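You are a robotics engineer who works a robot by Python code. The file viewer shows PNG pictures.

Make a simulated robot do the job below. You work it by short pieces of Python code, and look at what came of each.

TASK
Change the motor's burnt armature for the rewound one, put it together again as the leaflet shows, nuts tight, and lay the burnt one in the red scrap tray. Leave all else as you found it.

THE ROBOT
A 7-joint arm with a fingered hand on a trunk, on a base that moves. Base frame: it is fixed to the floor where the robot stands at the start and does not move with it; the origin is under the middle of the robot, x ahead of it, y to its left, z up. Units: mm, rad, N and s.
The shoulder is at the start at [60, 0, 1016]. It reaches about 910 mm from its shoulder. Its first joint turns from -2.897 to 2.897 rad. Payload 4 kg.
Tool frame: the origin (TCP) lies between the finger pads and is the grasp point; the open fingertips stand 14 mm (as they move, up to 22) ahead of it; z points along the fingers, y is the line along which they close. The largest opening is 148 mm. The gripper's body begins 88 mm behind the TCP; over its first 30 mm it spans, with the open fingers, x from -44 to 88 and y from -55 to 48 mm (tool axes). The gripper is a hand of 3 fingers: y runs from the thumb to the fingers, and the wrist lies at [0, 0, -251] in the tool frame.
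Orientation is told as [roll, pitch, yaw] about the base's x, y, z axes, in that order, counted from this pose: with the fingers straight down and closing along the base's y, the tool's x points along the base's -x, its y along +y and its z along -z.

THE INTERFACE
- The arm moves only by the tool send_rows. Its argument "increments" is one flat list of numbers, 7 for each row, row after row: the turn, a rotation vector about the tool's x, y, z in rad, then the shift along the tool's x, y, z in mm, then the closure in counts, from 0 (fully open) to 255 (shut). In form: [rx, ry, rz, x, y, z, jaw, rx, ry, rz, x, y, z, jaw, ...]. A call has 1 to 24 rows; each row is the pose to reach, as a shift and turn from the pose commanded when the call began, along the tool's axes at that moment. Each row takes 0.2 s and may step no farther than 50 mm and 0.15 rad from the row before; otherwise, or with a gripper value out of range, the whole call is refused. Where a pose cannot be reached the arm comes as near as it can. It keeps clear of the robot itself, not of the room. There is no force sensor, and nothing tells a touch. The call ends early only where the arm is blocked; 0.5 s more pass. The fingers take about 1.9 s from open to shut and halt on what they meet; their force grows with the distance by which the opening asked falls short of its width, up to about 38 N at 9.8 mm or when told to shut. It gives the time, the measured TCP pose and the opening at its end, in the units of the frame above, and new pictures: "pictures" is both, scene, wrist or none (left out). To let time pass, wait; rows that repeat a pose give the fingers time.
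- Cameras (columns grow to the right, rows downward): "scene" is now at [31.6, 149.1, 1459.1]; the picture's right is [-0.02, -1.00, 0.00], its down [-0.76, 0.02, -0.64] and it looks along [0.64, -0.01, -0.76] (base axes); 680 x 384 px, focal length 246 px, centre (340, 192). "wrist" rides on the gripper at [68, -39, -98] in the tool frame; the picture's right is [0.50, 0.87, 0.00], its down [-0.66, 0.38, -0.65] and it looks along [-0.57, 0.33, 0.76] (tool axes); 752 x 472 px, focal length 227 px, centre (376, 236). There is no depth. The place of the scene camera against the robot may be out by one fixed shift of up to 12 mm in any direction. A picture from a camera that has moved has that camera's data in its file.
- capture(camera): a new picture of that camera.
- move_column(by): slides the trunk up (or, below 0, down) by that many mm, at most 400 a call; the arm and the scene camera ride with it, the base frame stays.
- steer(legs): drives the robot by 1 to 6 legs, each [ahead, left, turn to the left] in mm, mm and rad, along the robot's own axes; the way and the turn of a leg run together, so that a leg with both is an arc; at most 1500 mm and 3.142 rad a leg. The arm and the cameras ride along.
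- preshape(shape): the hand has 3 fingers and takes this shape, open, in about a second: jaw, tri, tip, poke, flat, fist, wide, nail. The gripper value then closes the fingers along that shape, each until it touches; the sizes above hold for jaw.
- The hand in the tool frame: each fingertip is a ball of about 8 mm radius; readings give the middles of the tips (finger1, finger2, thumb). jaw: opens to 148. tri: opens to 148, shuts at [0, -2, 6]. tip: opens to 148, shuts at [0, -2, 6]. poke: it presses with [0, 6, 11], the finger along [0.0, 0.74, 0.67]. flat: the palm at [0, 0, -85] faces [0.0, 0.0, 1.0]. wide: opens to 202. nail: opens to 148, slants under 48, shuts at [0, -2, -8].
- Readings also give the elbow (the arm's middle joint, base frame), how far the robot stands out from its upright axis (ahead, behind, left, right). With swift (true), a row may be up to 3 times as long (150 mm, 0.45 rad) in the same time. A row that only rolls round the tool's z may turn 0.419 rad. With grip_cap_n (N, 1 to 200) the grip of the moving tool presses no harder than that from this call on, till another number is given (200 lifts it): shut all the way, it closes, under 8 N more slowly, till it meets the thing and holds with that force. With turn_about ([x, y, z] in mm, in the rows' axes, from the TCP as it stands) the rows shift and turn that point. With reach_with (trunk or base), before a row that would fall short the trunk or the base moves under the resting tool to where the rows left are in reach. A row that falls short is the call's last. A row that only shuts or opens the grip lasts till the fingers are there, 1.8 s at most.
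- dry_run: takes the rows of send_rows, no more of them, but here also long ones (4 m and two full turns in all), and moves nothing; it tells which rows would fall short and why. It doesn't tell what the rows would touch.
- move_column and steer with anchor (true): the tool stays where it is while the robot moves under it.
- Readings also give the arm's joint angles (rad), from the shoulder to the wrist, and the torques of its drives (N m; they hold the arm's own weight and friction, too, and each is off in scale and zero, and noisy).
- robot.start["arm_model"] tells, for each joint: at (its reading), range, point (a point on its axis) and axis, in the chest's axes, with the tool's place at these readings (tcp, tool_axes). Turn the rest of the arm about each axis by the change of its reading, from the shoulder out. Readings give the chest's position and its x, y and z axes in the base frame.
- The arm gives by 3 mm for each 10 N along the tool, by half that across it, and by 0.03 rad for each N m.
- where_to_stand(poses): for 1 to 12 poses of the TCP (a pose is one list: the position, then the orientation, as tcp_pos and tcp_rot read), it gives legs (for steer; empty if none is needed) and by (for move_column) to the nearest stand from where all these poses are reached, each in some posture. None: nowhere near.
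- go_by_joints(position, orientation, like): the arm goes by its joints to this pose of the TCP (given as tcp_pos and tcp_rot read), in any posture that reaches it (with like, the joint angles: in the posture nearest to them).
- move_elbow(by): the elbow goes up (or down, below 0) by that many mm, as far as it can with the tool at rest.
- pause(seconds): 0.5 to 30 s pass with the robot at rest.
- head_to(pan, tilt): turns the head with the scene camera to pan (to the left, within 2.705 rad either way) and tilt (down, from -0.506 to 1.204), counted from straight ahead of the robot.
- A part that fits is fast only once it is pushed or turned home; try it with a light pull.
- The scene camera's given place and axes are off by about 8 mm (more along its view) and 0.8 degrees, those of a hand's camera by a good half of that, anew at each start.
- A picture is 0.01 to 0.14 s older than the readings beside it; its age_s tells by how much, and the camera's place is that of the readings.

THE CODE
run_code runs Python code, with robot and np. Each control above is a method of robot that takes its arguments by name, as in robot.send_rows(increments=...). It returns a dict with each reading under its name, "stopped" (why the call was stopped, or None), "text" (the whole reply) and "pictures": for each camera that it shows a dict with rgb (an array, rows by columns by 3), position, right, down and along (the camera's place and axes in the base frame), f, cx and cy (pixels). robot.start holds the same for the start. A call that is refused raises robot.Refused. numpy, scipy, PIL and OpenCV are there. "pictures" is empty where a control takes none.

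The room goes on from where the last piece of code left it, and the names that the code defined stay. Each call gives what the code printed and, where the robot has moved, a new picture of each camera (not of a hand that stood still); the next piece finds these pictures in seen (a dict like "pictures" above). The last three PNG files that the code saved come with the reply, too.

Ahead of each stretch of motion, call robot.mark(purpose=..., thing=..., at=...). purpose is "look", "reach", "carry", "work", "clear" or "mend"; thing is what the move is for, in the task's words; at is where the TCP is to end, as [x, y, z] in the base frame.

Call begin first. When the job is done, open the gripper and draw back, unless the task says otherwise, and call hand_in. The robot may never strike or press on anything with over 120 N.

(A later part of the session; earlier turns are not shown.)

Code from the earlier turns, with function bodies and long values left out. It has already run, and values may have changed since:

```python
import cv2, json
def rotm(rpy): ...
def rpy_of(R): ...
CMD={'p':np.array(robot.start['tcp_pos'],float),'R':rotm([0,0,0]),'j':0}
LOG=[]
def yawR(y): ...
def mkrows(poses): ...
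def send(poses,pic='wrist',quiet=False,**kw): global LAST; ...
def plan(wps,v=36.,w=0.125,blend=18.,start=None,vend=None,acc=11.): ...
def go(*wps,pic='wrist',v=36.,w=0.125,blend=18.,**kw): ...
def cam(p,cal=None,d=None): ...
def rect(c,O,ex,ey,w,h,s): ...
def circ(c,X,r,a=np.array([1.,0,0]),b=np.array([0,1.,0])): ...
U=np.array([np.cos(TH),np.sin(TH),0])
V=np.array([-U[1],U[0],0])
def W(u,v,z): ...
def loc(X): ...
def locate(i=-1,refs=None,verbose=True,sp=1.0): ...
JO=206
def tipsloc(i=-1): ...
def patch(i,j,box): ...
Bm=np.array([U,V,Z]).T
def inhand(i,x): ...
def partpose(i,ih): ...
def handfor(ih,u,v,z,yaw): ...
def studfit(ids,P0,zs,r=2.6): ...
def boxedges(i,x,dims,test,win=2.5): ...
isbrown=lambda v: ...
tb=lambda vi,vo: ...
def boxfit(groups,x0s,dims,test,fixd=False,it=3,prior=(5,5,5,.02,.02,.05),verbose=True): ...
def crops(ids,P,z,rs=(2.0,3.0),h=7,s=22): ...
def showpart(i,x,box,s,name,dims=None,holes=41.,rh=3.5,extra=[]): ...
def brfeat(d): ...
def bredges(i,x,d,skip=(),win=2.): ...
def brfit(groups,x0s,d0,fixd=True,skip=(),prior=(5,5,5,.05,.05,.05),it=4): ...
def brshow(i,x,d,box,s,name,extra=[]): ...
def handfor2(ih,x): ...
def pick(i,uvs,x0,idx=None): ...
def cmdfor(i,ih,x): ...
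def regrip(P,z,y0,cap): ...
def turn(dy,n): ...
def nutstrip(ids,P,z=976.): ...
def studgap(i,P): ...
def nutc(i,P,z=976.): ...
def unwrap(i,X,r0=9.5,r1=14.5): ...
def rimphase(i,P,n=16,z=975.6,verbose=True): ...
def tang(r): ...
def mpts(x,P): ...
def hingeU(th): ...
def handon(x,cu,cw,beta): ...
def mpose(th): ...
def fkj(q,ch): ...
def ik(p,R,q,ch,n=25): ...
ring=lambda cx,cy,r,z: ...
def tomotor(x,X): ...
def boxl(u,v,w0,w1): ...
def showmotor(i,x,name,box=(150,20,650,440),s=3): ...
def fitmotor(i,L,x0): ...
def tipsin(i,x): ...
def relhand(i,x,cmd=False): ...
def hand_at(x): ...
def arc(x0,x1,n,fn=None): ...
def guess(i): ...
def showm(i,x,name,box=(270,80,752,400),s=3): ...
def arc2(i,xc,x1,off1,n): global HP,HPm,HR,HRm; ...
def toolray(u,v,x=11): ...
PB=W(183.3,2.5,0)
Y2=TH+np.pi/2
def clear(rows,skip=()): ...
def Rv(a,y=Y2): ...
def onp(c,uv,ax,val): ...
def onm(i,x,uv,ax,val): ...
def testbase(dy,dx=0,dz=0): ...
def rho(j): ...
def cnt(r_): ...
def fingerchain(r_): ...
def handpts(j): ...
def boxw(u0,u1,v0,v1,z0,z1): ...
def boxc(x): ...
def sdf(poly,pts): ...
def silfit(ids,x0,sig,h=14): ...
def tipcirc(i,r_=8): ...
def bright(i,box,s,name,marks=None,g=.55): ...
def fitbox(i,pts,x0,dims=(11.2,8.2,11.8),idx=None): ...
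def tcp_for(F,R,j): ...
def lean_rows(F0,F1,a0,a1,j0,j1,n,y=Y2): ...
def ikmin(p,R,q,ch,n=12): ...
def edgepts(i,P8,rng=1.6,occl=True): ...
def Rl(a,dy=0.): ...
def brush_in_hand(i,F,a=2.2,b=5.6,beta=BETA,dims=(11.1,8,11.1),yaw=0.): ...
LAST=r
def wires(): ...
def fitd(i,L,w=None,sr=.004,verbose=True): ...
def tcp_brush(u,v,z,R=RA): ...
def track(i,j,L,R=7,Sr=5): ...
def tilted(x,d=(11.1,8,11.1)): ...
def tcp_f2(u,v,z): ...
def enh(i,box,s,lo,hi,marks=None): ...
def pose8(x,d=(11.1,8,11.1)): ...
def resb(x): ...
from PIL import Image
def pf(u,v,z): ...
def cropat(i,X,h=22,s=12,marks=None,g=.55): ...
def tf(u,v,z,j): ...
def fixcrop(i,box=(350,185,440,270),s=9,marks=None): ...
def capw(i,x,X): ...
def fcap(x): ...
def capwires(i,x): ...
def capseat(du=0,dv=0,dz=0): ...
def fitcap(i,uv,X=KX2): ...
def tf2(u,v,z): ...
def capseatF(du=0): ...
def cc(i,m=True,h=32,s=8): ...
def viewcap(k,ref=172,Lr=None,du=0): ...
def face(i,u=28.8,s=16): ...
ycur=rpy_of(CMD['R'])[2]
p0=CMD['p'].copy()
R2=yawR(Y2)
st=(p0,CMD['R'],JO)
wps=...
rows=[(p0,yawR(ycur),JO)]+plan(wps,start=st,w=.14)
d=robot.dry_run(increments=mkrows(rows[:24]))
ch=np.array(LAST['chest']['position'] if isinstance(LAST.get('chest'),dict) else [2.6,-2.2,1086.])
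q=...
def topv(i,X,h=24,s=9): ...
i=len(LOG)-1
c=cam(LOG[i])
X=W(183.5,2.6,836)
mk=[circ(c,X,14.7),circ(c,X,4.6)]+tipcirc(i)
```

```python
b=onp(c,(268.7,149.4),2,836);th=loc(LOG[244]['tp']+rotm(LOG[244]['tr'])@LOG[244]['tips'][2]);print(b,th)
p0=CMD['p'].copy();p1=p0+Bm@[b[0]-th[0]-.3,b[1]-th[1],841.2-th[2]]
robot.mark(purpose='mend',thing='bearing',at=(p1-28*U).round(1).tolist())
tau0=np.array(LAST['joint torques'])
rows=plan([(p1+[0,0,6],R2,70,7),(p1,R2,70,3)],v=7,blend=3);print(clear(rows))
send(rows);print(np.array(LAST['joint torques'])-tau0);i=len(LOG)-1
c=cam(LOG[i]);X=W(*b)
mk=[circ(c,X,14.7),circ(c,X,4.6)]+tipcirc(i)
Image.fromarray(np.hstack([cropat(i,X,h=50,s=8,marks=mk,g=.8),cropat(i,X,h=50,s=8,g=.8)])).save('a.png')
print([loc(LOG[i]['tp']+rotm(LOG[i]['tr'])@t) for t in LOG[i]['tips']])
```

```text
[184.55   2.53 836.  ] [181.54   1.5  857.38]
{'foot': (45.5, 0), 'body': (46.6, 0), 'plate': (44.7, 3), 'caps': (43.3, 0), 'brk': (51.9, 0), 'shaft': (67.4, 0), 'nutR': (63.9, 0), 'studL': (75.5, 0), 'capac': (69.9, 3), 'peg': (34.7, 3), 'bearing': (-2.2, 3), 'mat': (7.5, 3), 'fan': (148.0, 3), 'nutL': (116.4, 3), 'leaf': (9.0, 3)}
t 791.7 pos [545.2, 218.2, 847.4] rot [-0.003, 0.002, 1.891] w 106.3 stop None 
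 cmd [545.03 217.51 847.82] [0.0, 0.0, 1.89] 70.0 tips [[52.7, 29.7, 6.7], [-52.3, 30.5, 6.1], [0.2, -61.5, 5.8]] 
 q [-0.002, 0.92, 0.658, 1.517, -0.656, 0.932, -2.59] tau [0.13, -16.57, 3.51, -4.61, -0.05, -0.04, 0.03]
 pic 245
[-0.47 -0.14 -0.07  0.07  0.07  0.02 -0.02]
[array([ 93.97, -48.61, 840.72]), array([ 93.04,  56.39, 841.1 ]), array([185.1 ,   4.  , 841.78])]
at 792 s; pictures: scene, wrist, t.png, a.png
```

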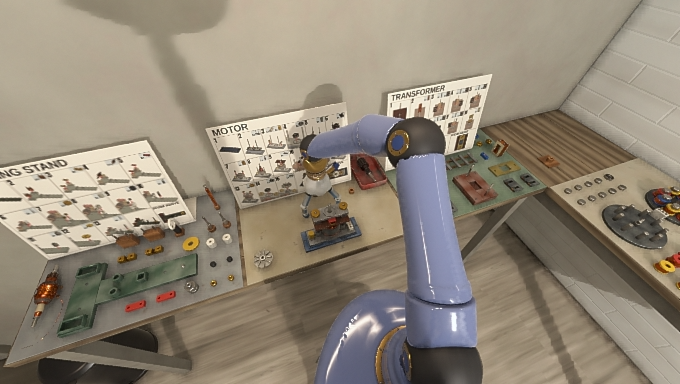

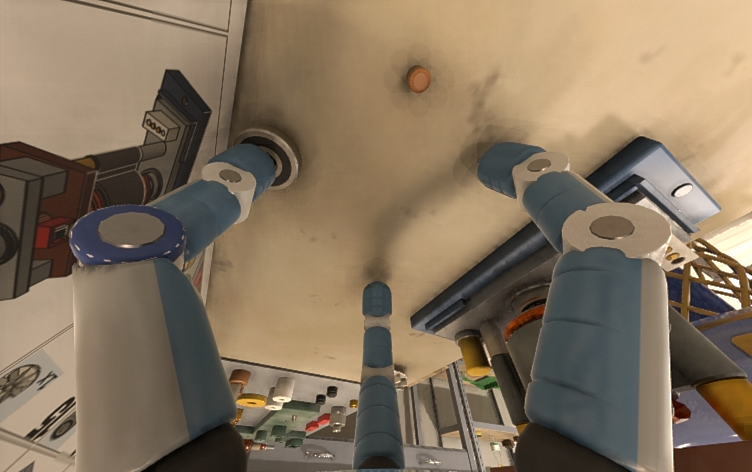

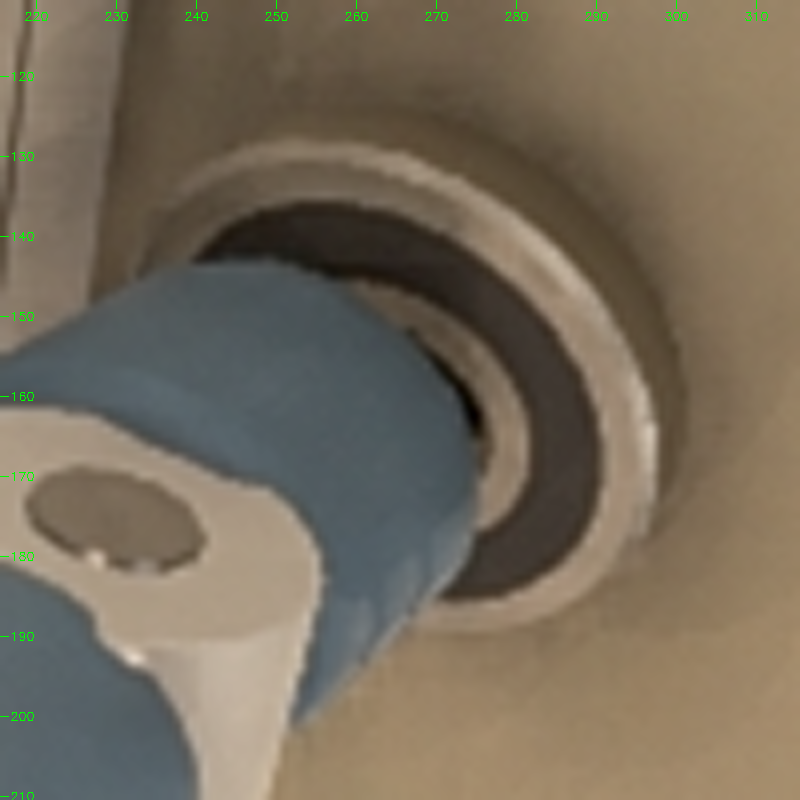

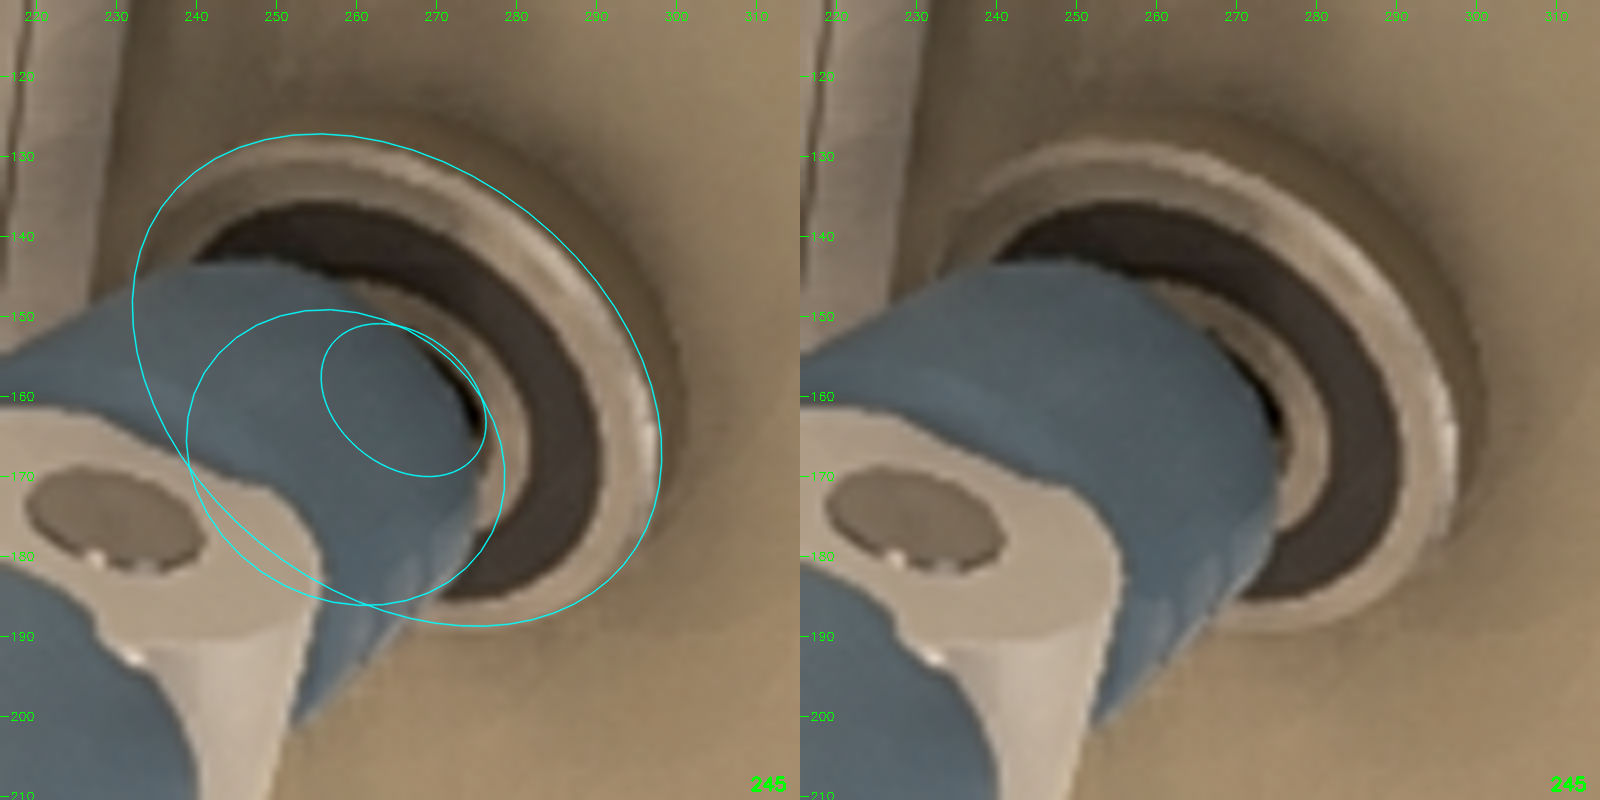

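```python
p0=CMD['p'].copy()+[0,0,-1.0];n=8;rows=[(p0,R2,70)]
for k in range(1,n+1):
    s=k/n;s=s*s*(3-2*s)*.5+.5*s
    rows.append((p0-28*s*U,R2,float(np.interp(-(61.5-26*s),[-82,-80,-75,-61.5,-55,-47,-39,-30,-21.5,-8],[0,8,24,70,90,120,150,180,206,255]))))
print(clear(rows))
robot.mark(purpose='mend',thing='bearing',at=rows[-1][0].round(1).tolist())
send(rows);i=len(LOG)-1
print([loc(LOG[i]['tp']+rotm(LOG[i]['tr'])@t) for t in LOG[i]['tips']])
```

```text
{'foot': (29.1, 8), 'body': (21.9, 8), 'plate': (17.5, 8), 'caps': (16.2, 8), 'brk': (25.2, 8), 'shaft': (40.7, 8), 'nutR': (37.8, 8), 'studL': (49.3, 8), 'capac': (45.2, 8), 'peg': (34.7, 0), 'bearing': (-3.2, 0), 'mat': (6.5, 0), 'fan': (143.2, 7), 'nutL': (104.7, 8), 'leaf': (8.8, 0)}
t 794.0 pos [516.5, 208.3, 846.6] rot [-0.004, 0.002, 1.892] w 51.4 stop None 
 cmd [518.45 208.73 846.82] [0.0, 0.0, 1.89] 161.66666666666666 tips [[29.3, 17.3, 5.7], [-28.5, 17.0, 5.5], [0.3, -31.9, 5.7]] 
 q [0.026, 0.853, 0.661, 1.66, -0.66, 0.86, -2.546] tau [0.35, -14.17, 3.17, -4.15, -0.17, -0.23, 0.04]
 pic 246
[array([ 76.02, -25.61, 840.89]), array([ 76.19,  32.19, 840.98]), array([125.15,   3.5 , 841.03])]
at 794 s; pictures: scene, wrist
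```

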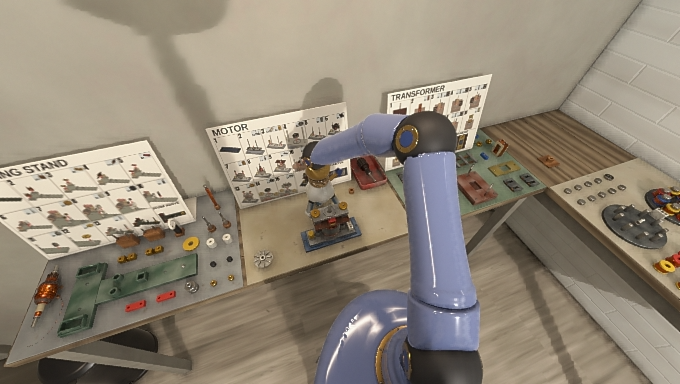

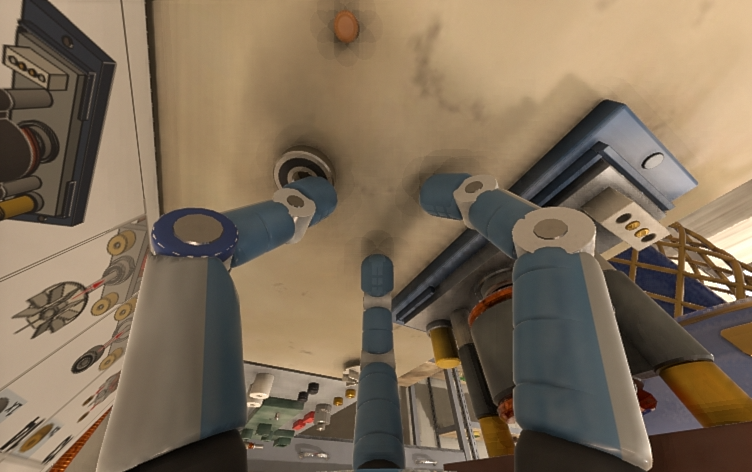

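```python
c=cam(LOG[246]);b=onp(c,(304.5,175),2,836);print(b)
X=W(*b);mk=[circ(c,X,14.7),circ(c,X,4.6),circ(c,X,11.8)]+tipcirc(246)
Image.fromarray(np.hstack([cropat(246,X,h=44,s=9,marks=mk,g=.8),cropat(246,X,h=44,s=9,g=.8)])).save('a.png')
print(clear([(W(b[0],b[1],841),R2,170)]))
```

```text
[136.23  -0.27 836.  ]
{'foot': (66.7, 0), 'body': (58.4, 0), 'plate': (56.8, 0), 'caps': (57.2, 0), 'brk': (66.2, 0), 'shaft': (81.7, 0), 'nutR': (76.5, 0), 'studL': (90.2, 0), 'capac': (85.3, 0), 'peg': (19.0, 0), 'bearing': (-8.0, 0), 'mat': (0.7, 0), 'fan': (163.3, 0), 'nutL': (135.5, 0), 'leaf': (2.9, 0)}
at 794 s; pictures: t.png, a.png
```

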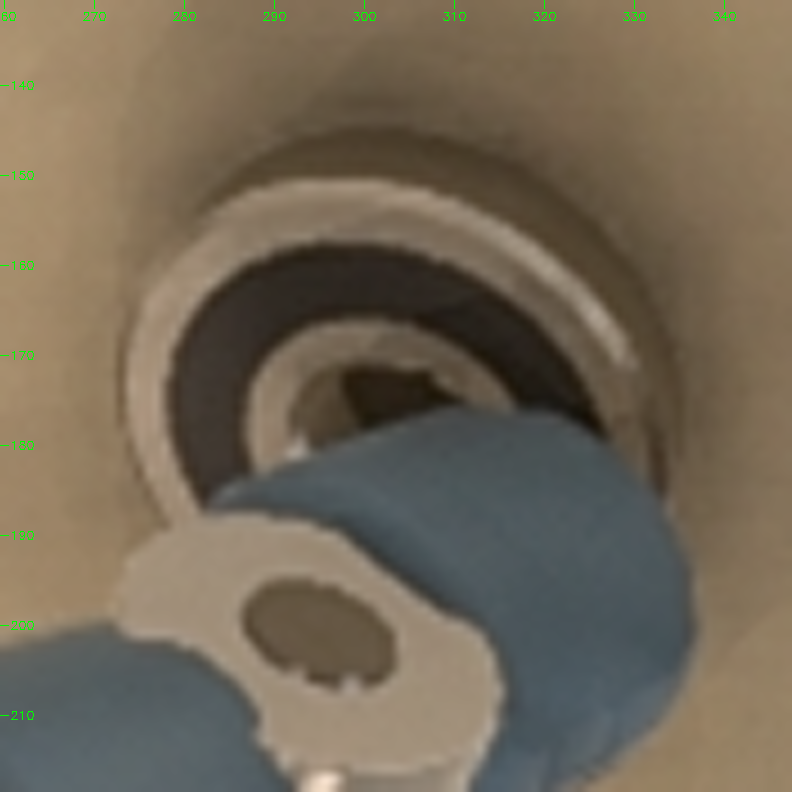

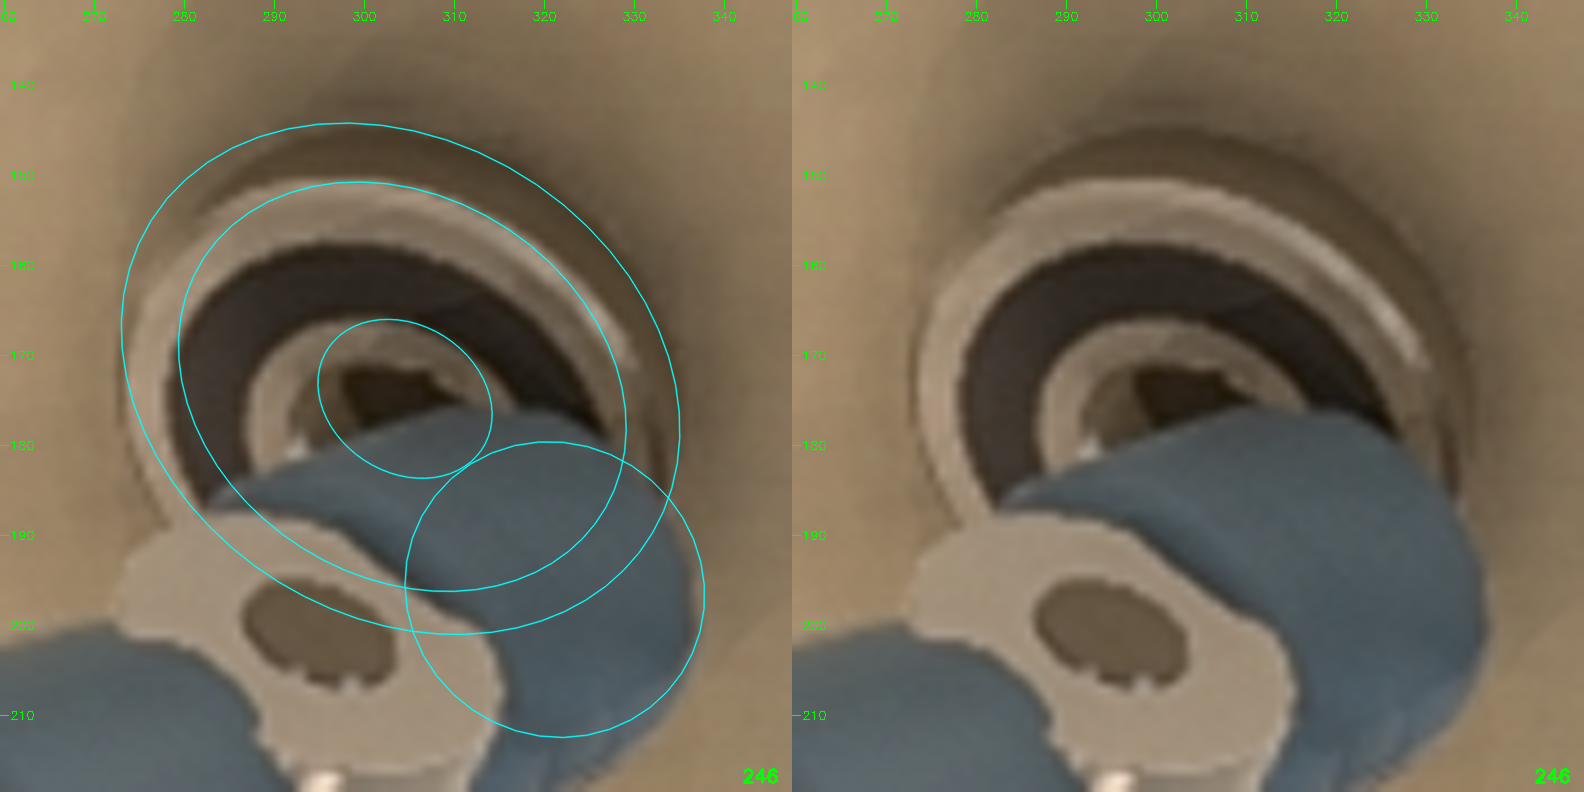

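```python
b=onp(c,(303.3,180.3),2,836);print(b);p0=CMD['p'].copy()
robot.mark(purpose='reach',thing='bearing',at=W(b[0],b[1],841).round(1).tolist())
rows=plan([(p0+[0,0,9],R2,164,6),(W(b[0]-8,b[1],860),R2,168,14),(W(b[0],b[1],855),R2,168,8)],v=14,blend=5);print(clear(rows))
send(rows);i=len(LOG)-1
c=cam(LOG[i]);X=W(*b);mk=[circ(c,X,14.7),circ(c,X,4.6),circ(c,X,11.8),circ(c,X-[0,0,9.7],14.7)]+tipcirc(i)
Image.fromarray(np.hstack([cropat(i,X,h=40,s=10,marks=mk,g=.8),cropat(i,X,h=40,s=10,g=.8)])).save('a.png')
```

```text
[135.83   2.74 836.  ]
{'foot': (30.4, 0), 'body': (23.3, 0), 'plate': (19.6, 0), 'caps': (16.2, 0), 'brk': (25.2, 0), 'shaft': (40.7, 0), 'nutR': (37.8, 0), 'studL': (49.3, 0), 'capac': (46.7, 0), 'peg': (24.3, 5), 'bearing': (5.0, 5), 'mat': (11.5, 0), 'fan': (145.0, 0), 'nutL': (107.2, 0), 'leaf': (5.7, 5)}
t 795.7 pos [557.3, 221.0, 853.3] rot [0.002, 0.002, 1.891] w 52.3 stop None 
 cmd [557.27 220.71 855.  ] [0.0, 0.0, 1.89] 168.0 tips [[29.3, 17.3, 5.7], [-28.5, 17.0, 5.5], [-0.2, -32.6, 6.2]] 
 q [-0.01, 0.941, 0.665, 1.45, -0.646, 0.979, -2.618] tau [0.21, -16.52, 3.74, -4.93, -0.02, 0.03, -0.05]
 pic 247
at 796 s; pictures: scene, wrist, t.png, a.png
```

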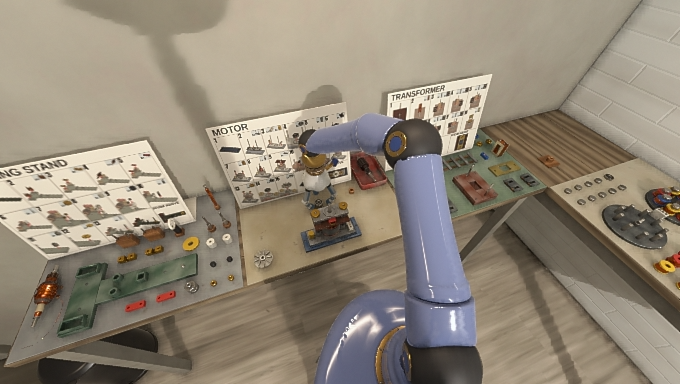

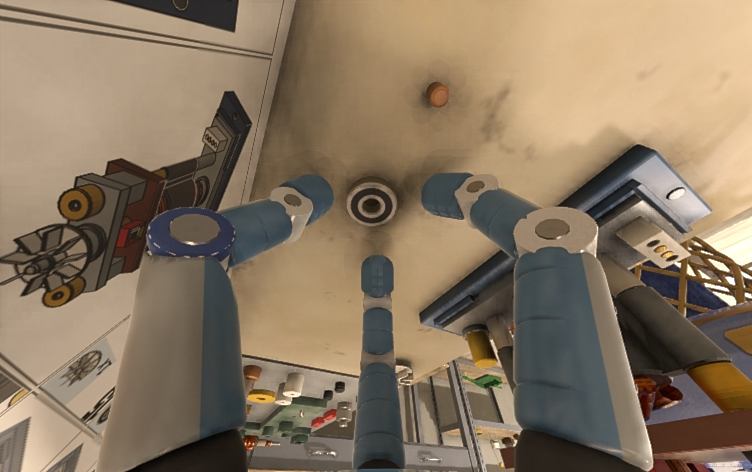

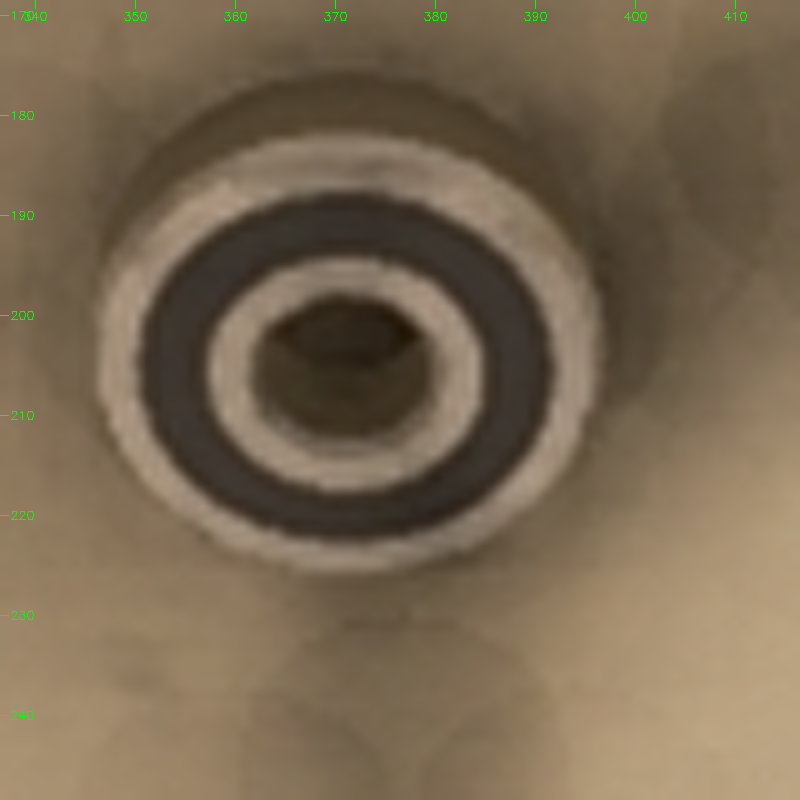

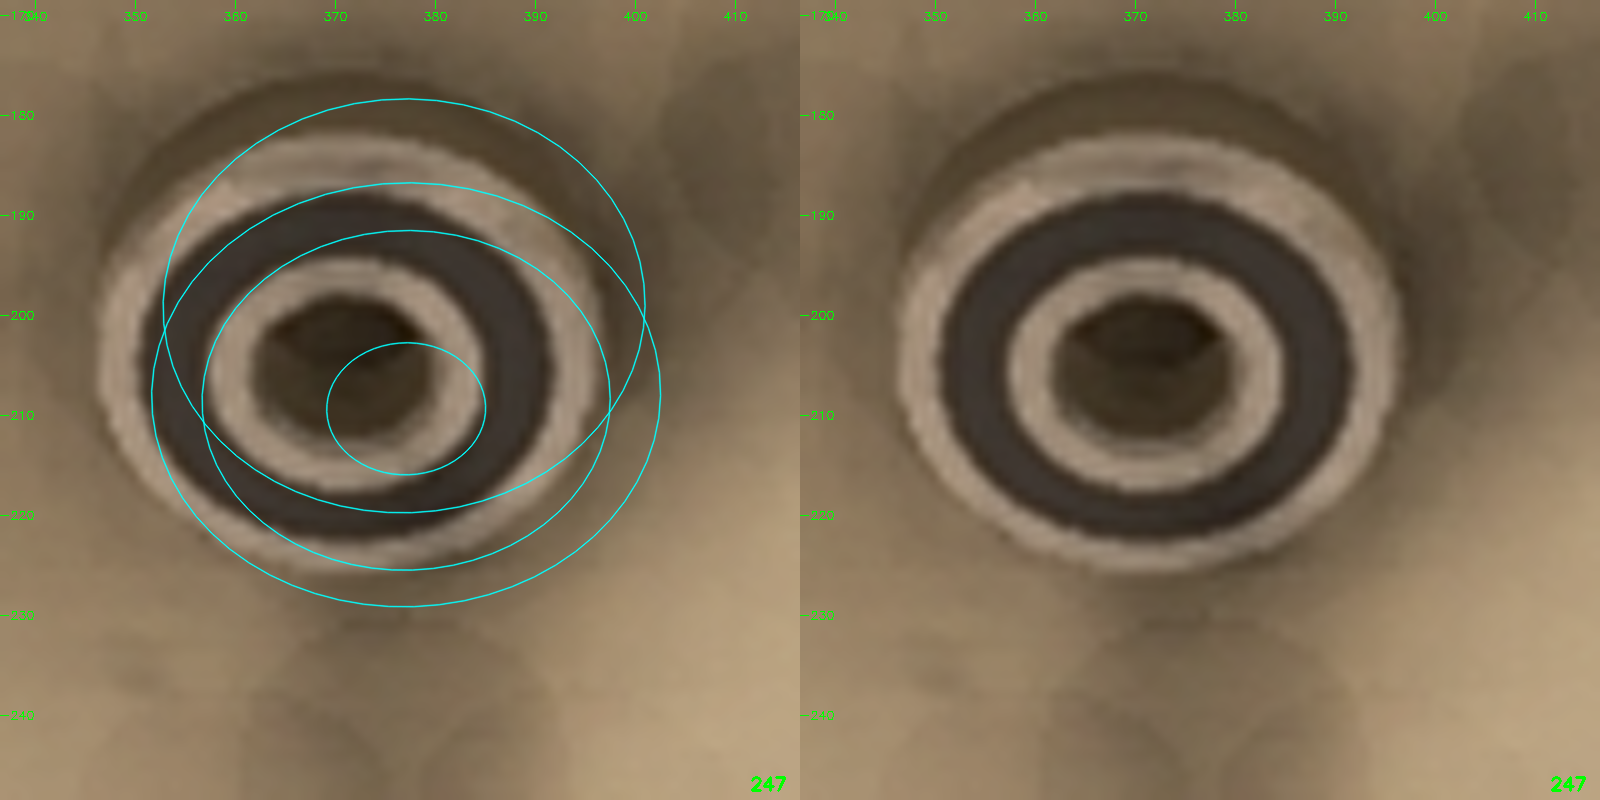

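```python
c=cam(LOG[247]);tp=loc(LOG[247]['tp']);b=onp(c,(371.1,206.0),2,tp[2]-18.7);db=b-tp;print(b,db)
p1=CMD['p']+Bm@[db[0],db[1],0];p1[2]=840.7
robot.mark(purpose='reach',thing='bearing',at=p1.round(1).tolist())
rows=plan([(p1+[0,0,6],R2,172,7),(p1,R2,176,3)],v=7,blend=3);print(clear(rows))
tau0=np.array(LAST['joint torques'])
send(rows+[(p1,R2,255)],grip_cap_n=10);i=len(LOG)-1;print(np.array(LAST['joint torques'])-tau0)
Image.fromarray(fixcrop(i,(335,180,420,265),10)).save('a.png')
```

```text
[139.56   3.17 834.6 ] [  3.61   0.16 -18.7 ]
{'foot': (69.7, 3), 'body': (61.5, 3), 'plate': (59.6, 0), 'caps': (58.9, 0), 'brk': (67.9, 0), 'shaft': (83.4, 0), 'nutR': (79.1, 0), 'studL': (91.1, 0), 'capac': (88.1, 0), 'peg': (20.4, 3), 'bearing': (-8.0, 3), 'mat': (0.4, 3), 'fan': (163.0, 3), 'nutL': (137.0, 3), 'leaf': (0.4, 3)}
t 797.9 pos [560.9, 221.2, 840.0] rot [-0.001, 0.001, 1.891] w 27.0 stop None 
 cmd [560.64 222.   840.7 ] [0.0, 0.0, 1.89] 255 tips [[17.3, 9.3, 4.6], [-18.1, 10.1, 4.7], [0.6, -20.6, 5.2]] 
 q [-0.021, 0.972, 0.653, 1.433, -0.66, 0.963, -2.615] tau [0.1, -16.83, 3.91, -4.79, 0.01, 0.03, -0.06]
 pic 248
[-0.11 -0.31  0.17  0.14  0.03  0.   -0.01]
at 798 s; pictures: scene, wrist, t.png, a.png
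```

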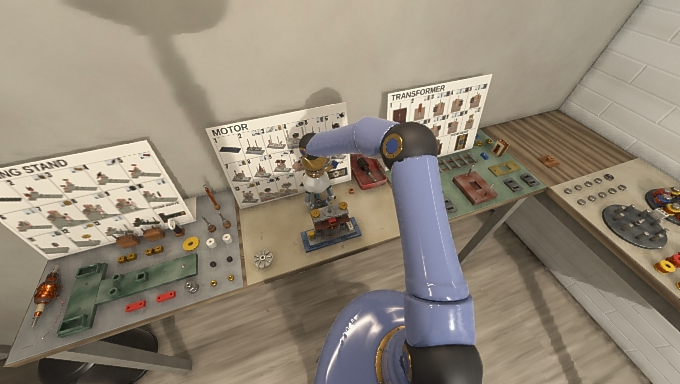

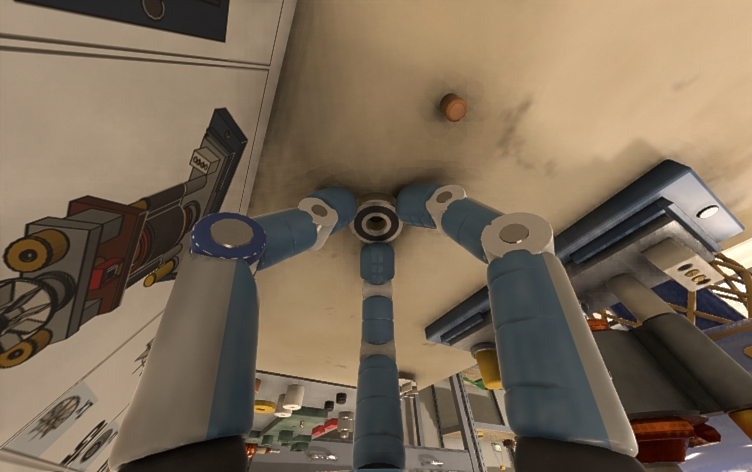

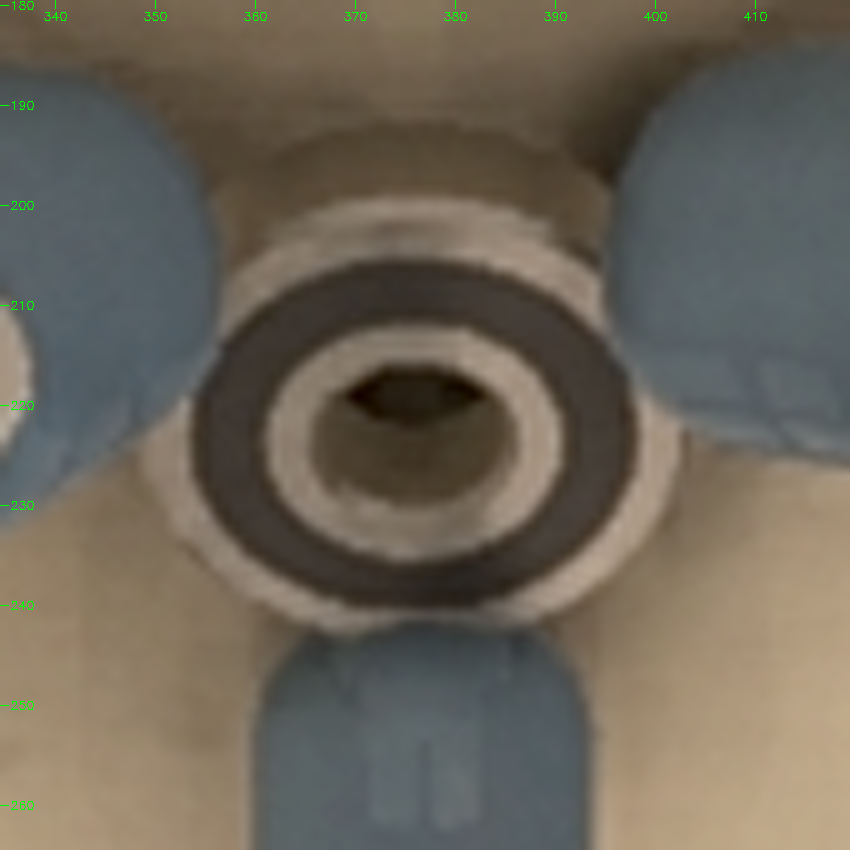

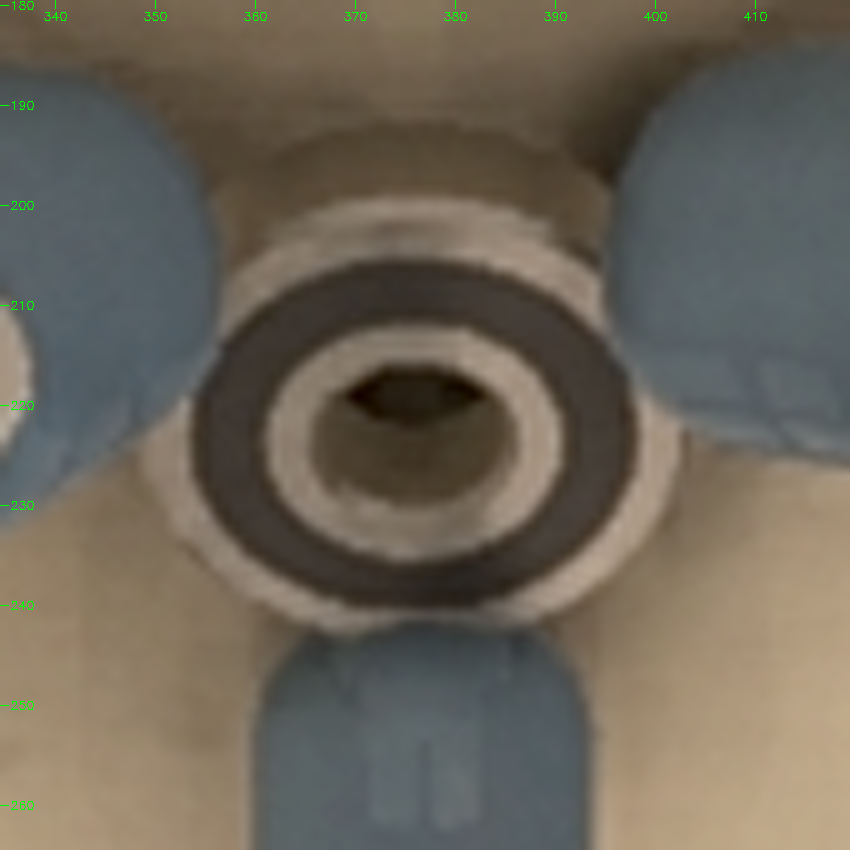

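```python
p0=CMD['p'].copy()
robot.mark(purpose='carry',thing='bearing',at=W(0,0,1012).round(1).tolist())
go((p0+[0,0,8],R2,255,4),(p0+[0,0,16]-5*U,R2,255,6),v=6,blend=3);i=len(LOG)-1
Image.fromarray(np.hstack([fixcrop(k,(340,185,415,255),10) for k in(248,i)])).save('a.png')
```

```text
t 799.1 pos [555.0, 220.1, 856.3] rot [-0.001, 0.001, 1.891] w 23.6 stop None 
 cmd [555.9  220.43 856.7 ] [0.0, 0.0, 1.89] 255.0 tips [[12.7, 6.2, 3.8], [-14.1, 8.1, 3.9], [0.4, -17.1, 4.4]] 
 q [-0.007, 0.932, 0.667, 1.457, -0.644, 0.979, -2.616] tau [-0.04, -16.21, 3.81, -5.45, -0.01, 0.08, -0.04]
 pic 249
at 799 s; pictures: scene, wrist, t.png, a.png
```

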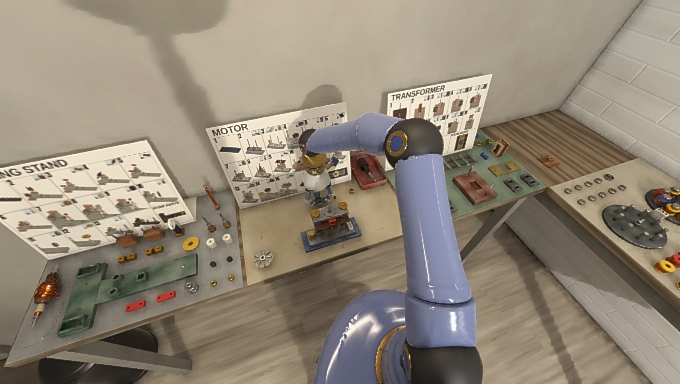

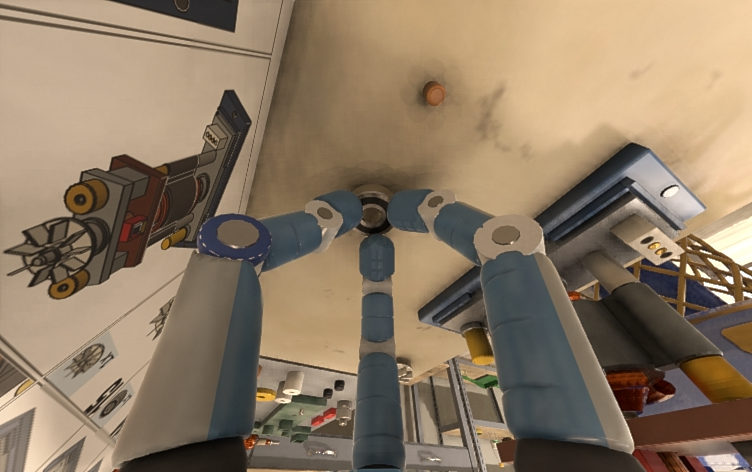

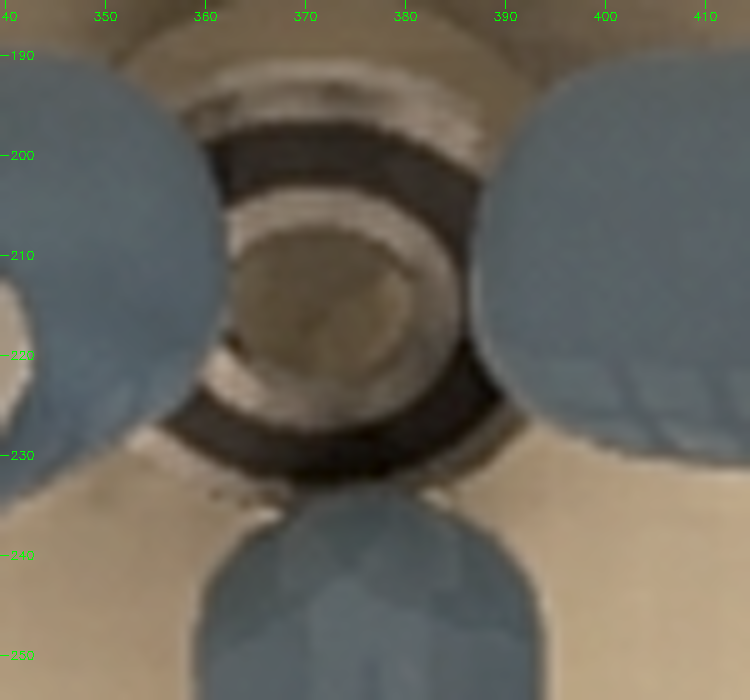

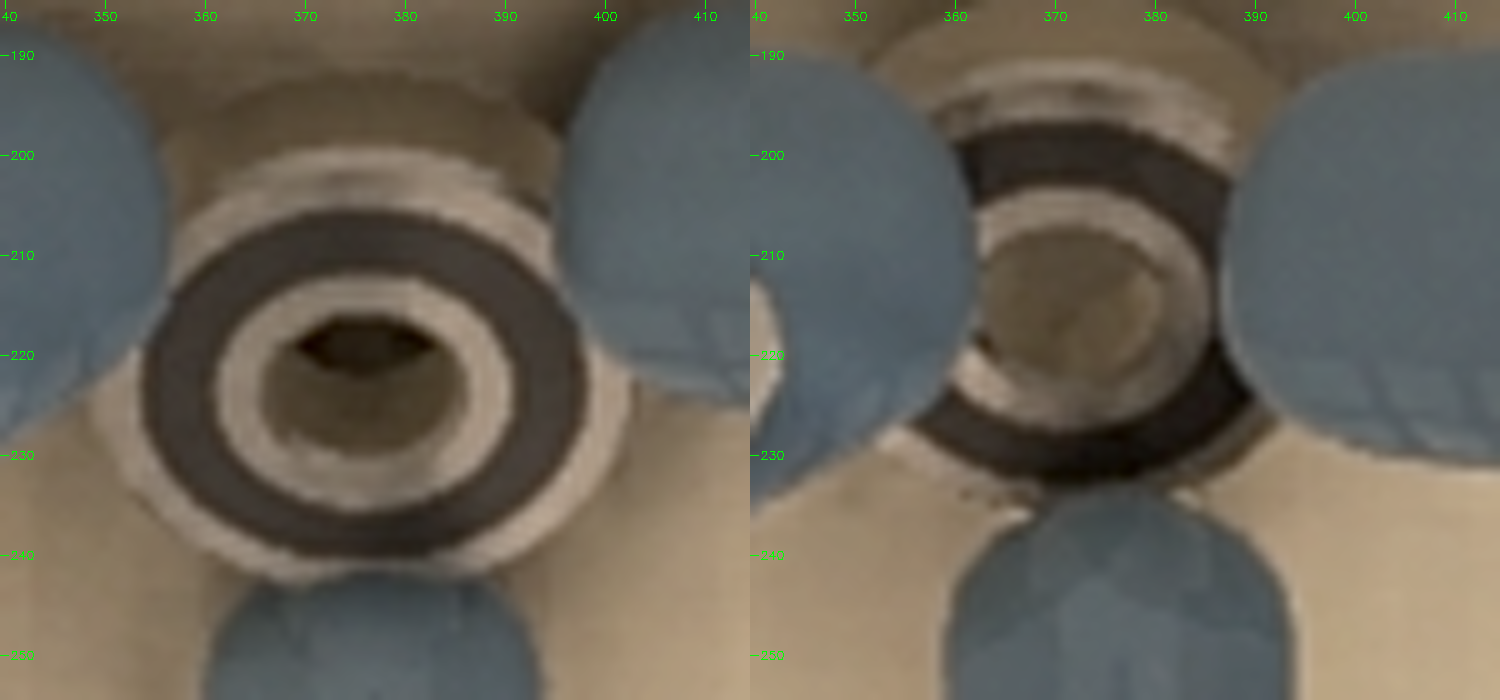

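```python
p0=CMD['p'].copy()
robot.mark(purpose='mend',thing='bearing',at=(p0+[0,0,-9]).round(1).tolist())
send([(p0+[0,0,-5],R2,255),(p0+[0,0,-9.5],R2,255),(p0+[0,0,-9.5],R2,172)]);i=len(LOG)-1
Image.fromarray(fixcrop(i,(335,170,420,255),10)).save('a.png')
```

```text
t 800.4 pos [555.4, 221.4, 846.1] rot [-0.001, 0.001, 1.891] w 49.0 stop None 
 cmd [555.9  220.43 847.2 ] [0.0, 0.0, 1.89] 172 tips [[27.5, 16.3, 6.1], [-28.3, 16.5, 6.4], [0.3, -32.2, 5.8]] 
 q [-0.012, 0.948, 0.658, 1.459, -0.653, 0.962, -2.609] tau [0.15, -16.77, 3.75, -4.98, -0.05, 0.03, 0.0]
 pic 250
at 800 s; pictures: scene, wrist, t.png, a.png
```

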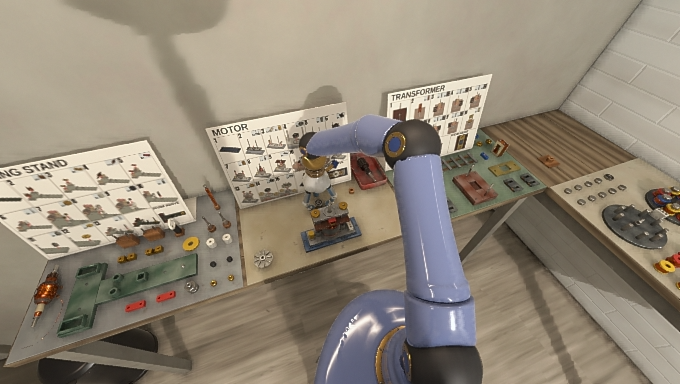

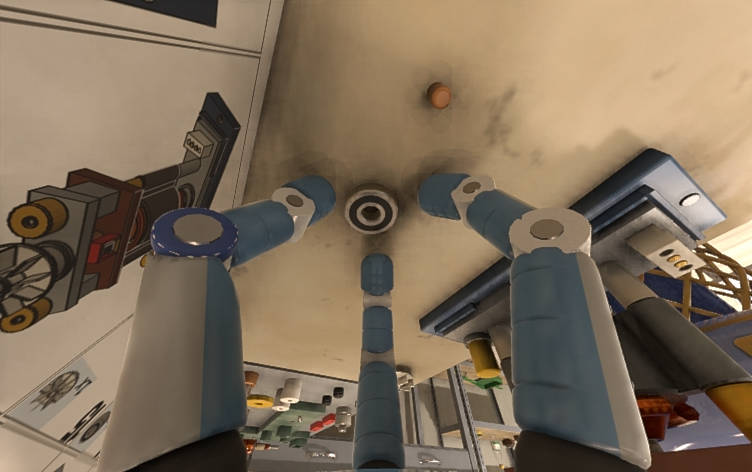

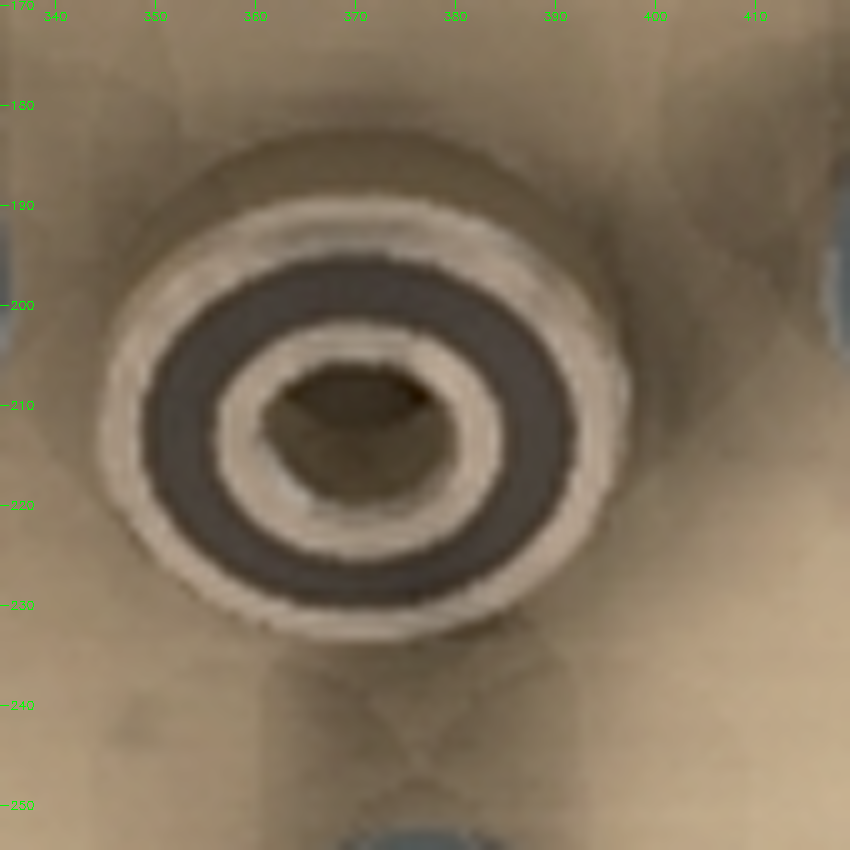

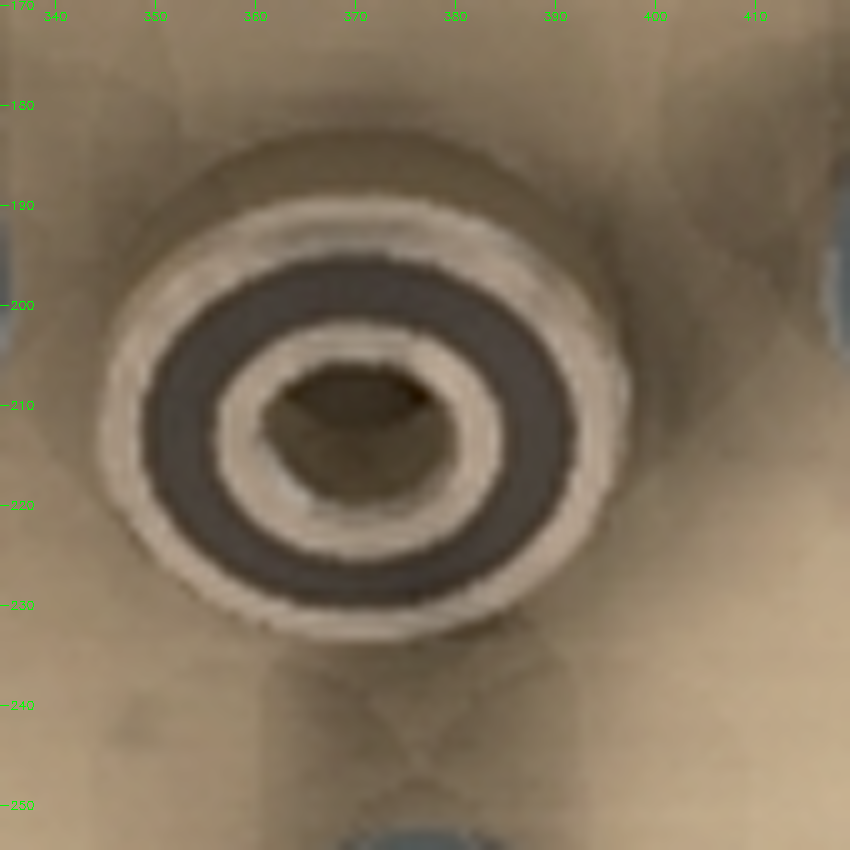

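```python
c=cam(LOG[250]);tp=loc(LOG[250]['tp']);b=onp(c,(370.3,213.5),2,tp[2]-11.6);db=b-tp;print(b,db)
p1=CMD['p']+Bm@[db[0],db[1],0];p1[2]=838.2
robot.mark(purpose='mend',thing='bearing',at=p1.round(1).tolist())
rows=[(p1+[0,0,7],R2,182),(p1+[0,0,3.5],R2,190),(p1+[0,0,1],R2,192),(p1,R2,192)];print(clear(rows))
tau0=np.array(LAST['joint torques'])
send(rows+[(p1,R2,255)],grip_cap_n=6);i=len(LOG)-1;print(np.array(LAST['joint torques'])-tau0)
Image.fromarray(np.hstack([fixcrop(k,(340,185,415,255),10) for k in(248,i)])).save('a.png')
```

```text
[138.13   4.59 834.5 ] [  3.86   0.61 -11.6 ]
{'foot': (68.5, 3), 'body': (60.0, 3), 'plate': (58.7, 3), 'caps': (59.3, 3), 'brk': (68.3, 3), 'shaft': (83.8, 3), 'nutR': (79.7, 0), 'studL': (91.2, 0), 'capac': (88.5, 0), 'peg': (23.0, 3), 'bearing': (-5.6, 3), 'mat': (-2.1, 3), 'fan': (163.6, 3), 'nutL': (136.8, 3), 'leaf': (3.2, 0)}
t 802.4 pos [558.3, 222.4, 839.2] rot [-0.001, 0.001, 1.891] w 27.0 stop None 
 cmd [559.37 222.22 838.2 ] [0.0, 0.0, 1.89] 255 tips [[17.6, 9.8, 6.2], [-18.0, 10.0, 5.2], [0.5, -20.8, 6.1]] 
 q [-0.021, 0.97, 0.651, 1.44, -0.66, 0.958, -2.611] tau [-0.15, -15.65, 3.27, -4.06, -0.12, -0.17, 0.01]
 pic 251
[-0.3   1.12 -0.48  0.92 -0.07 -0.2   0.01]
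at 802 s; pictures: scene, wrist, t.png, a.png
```

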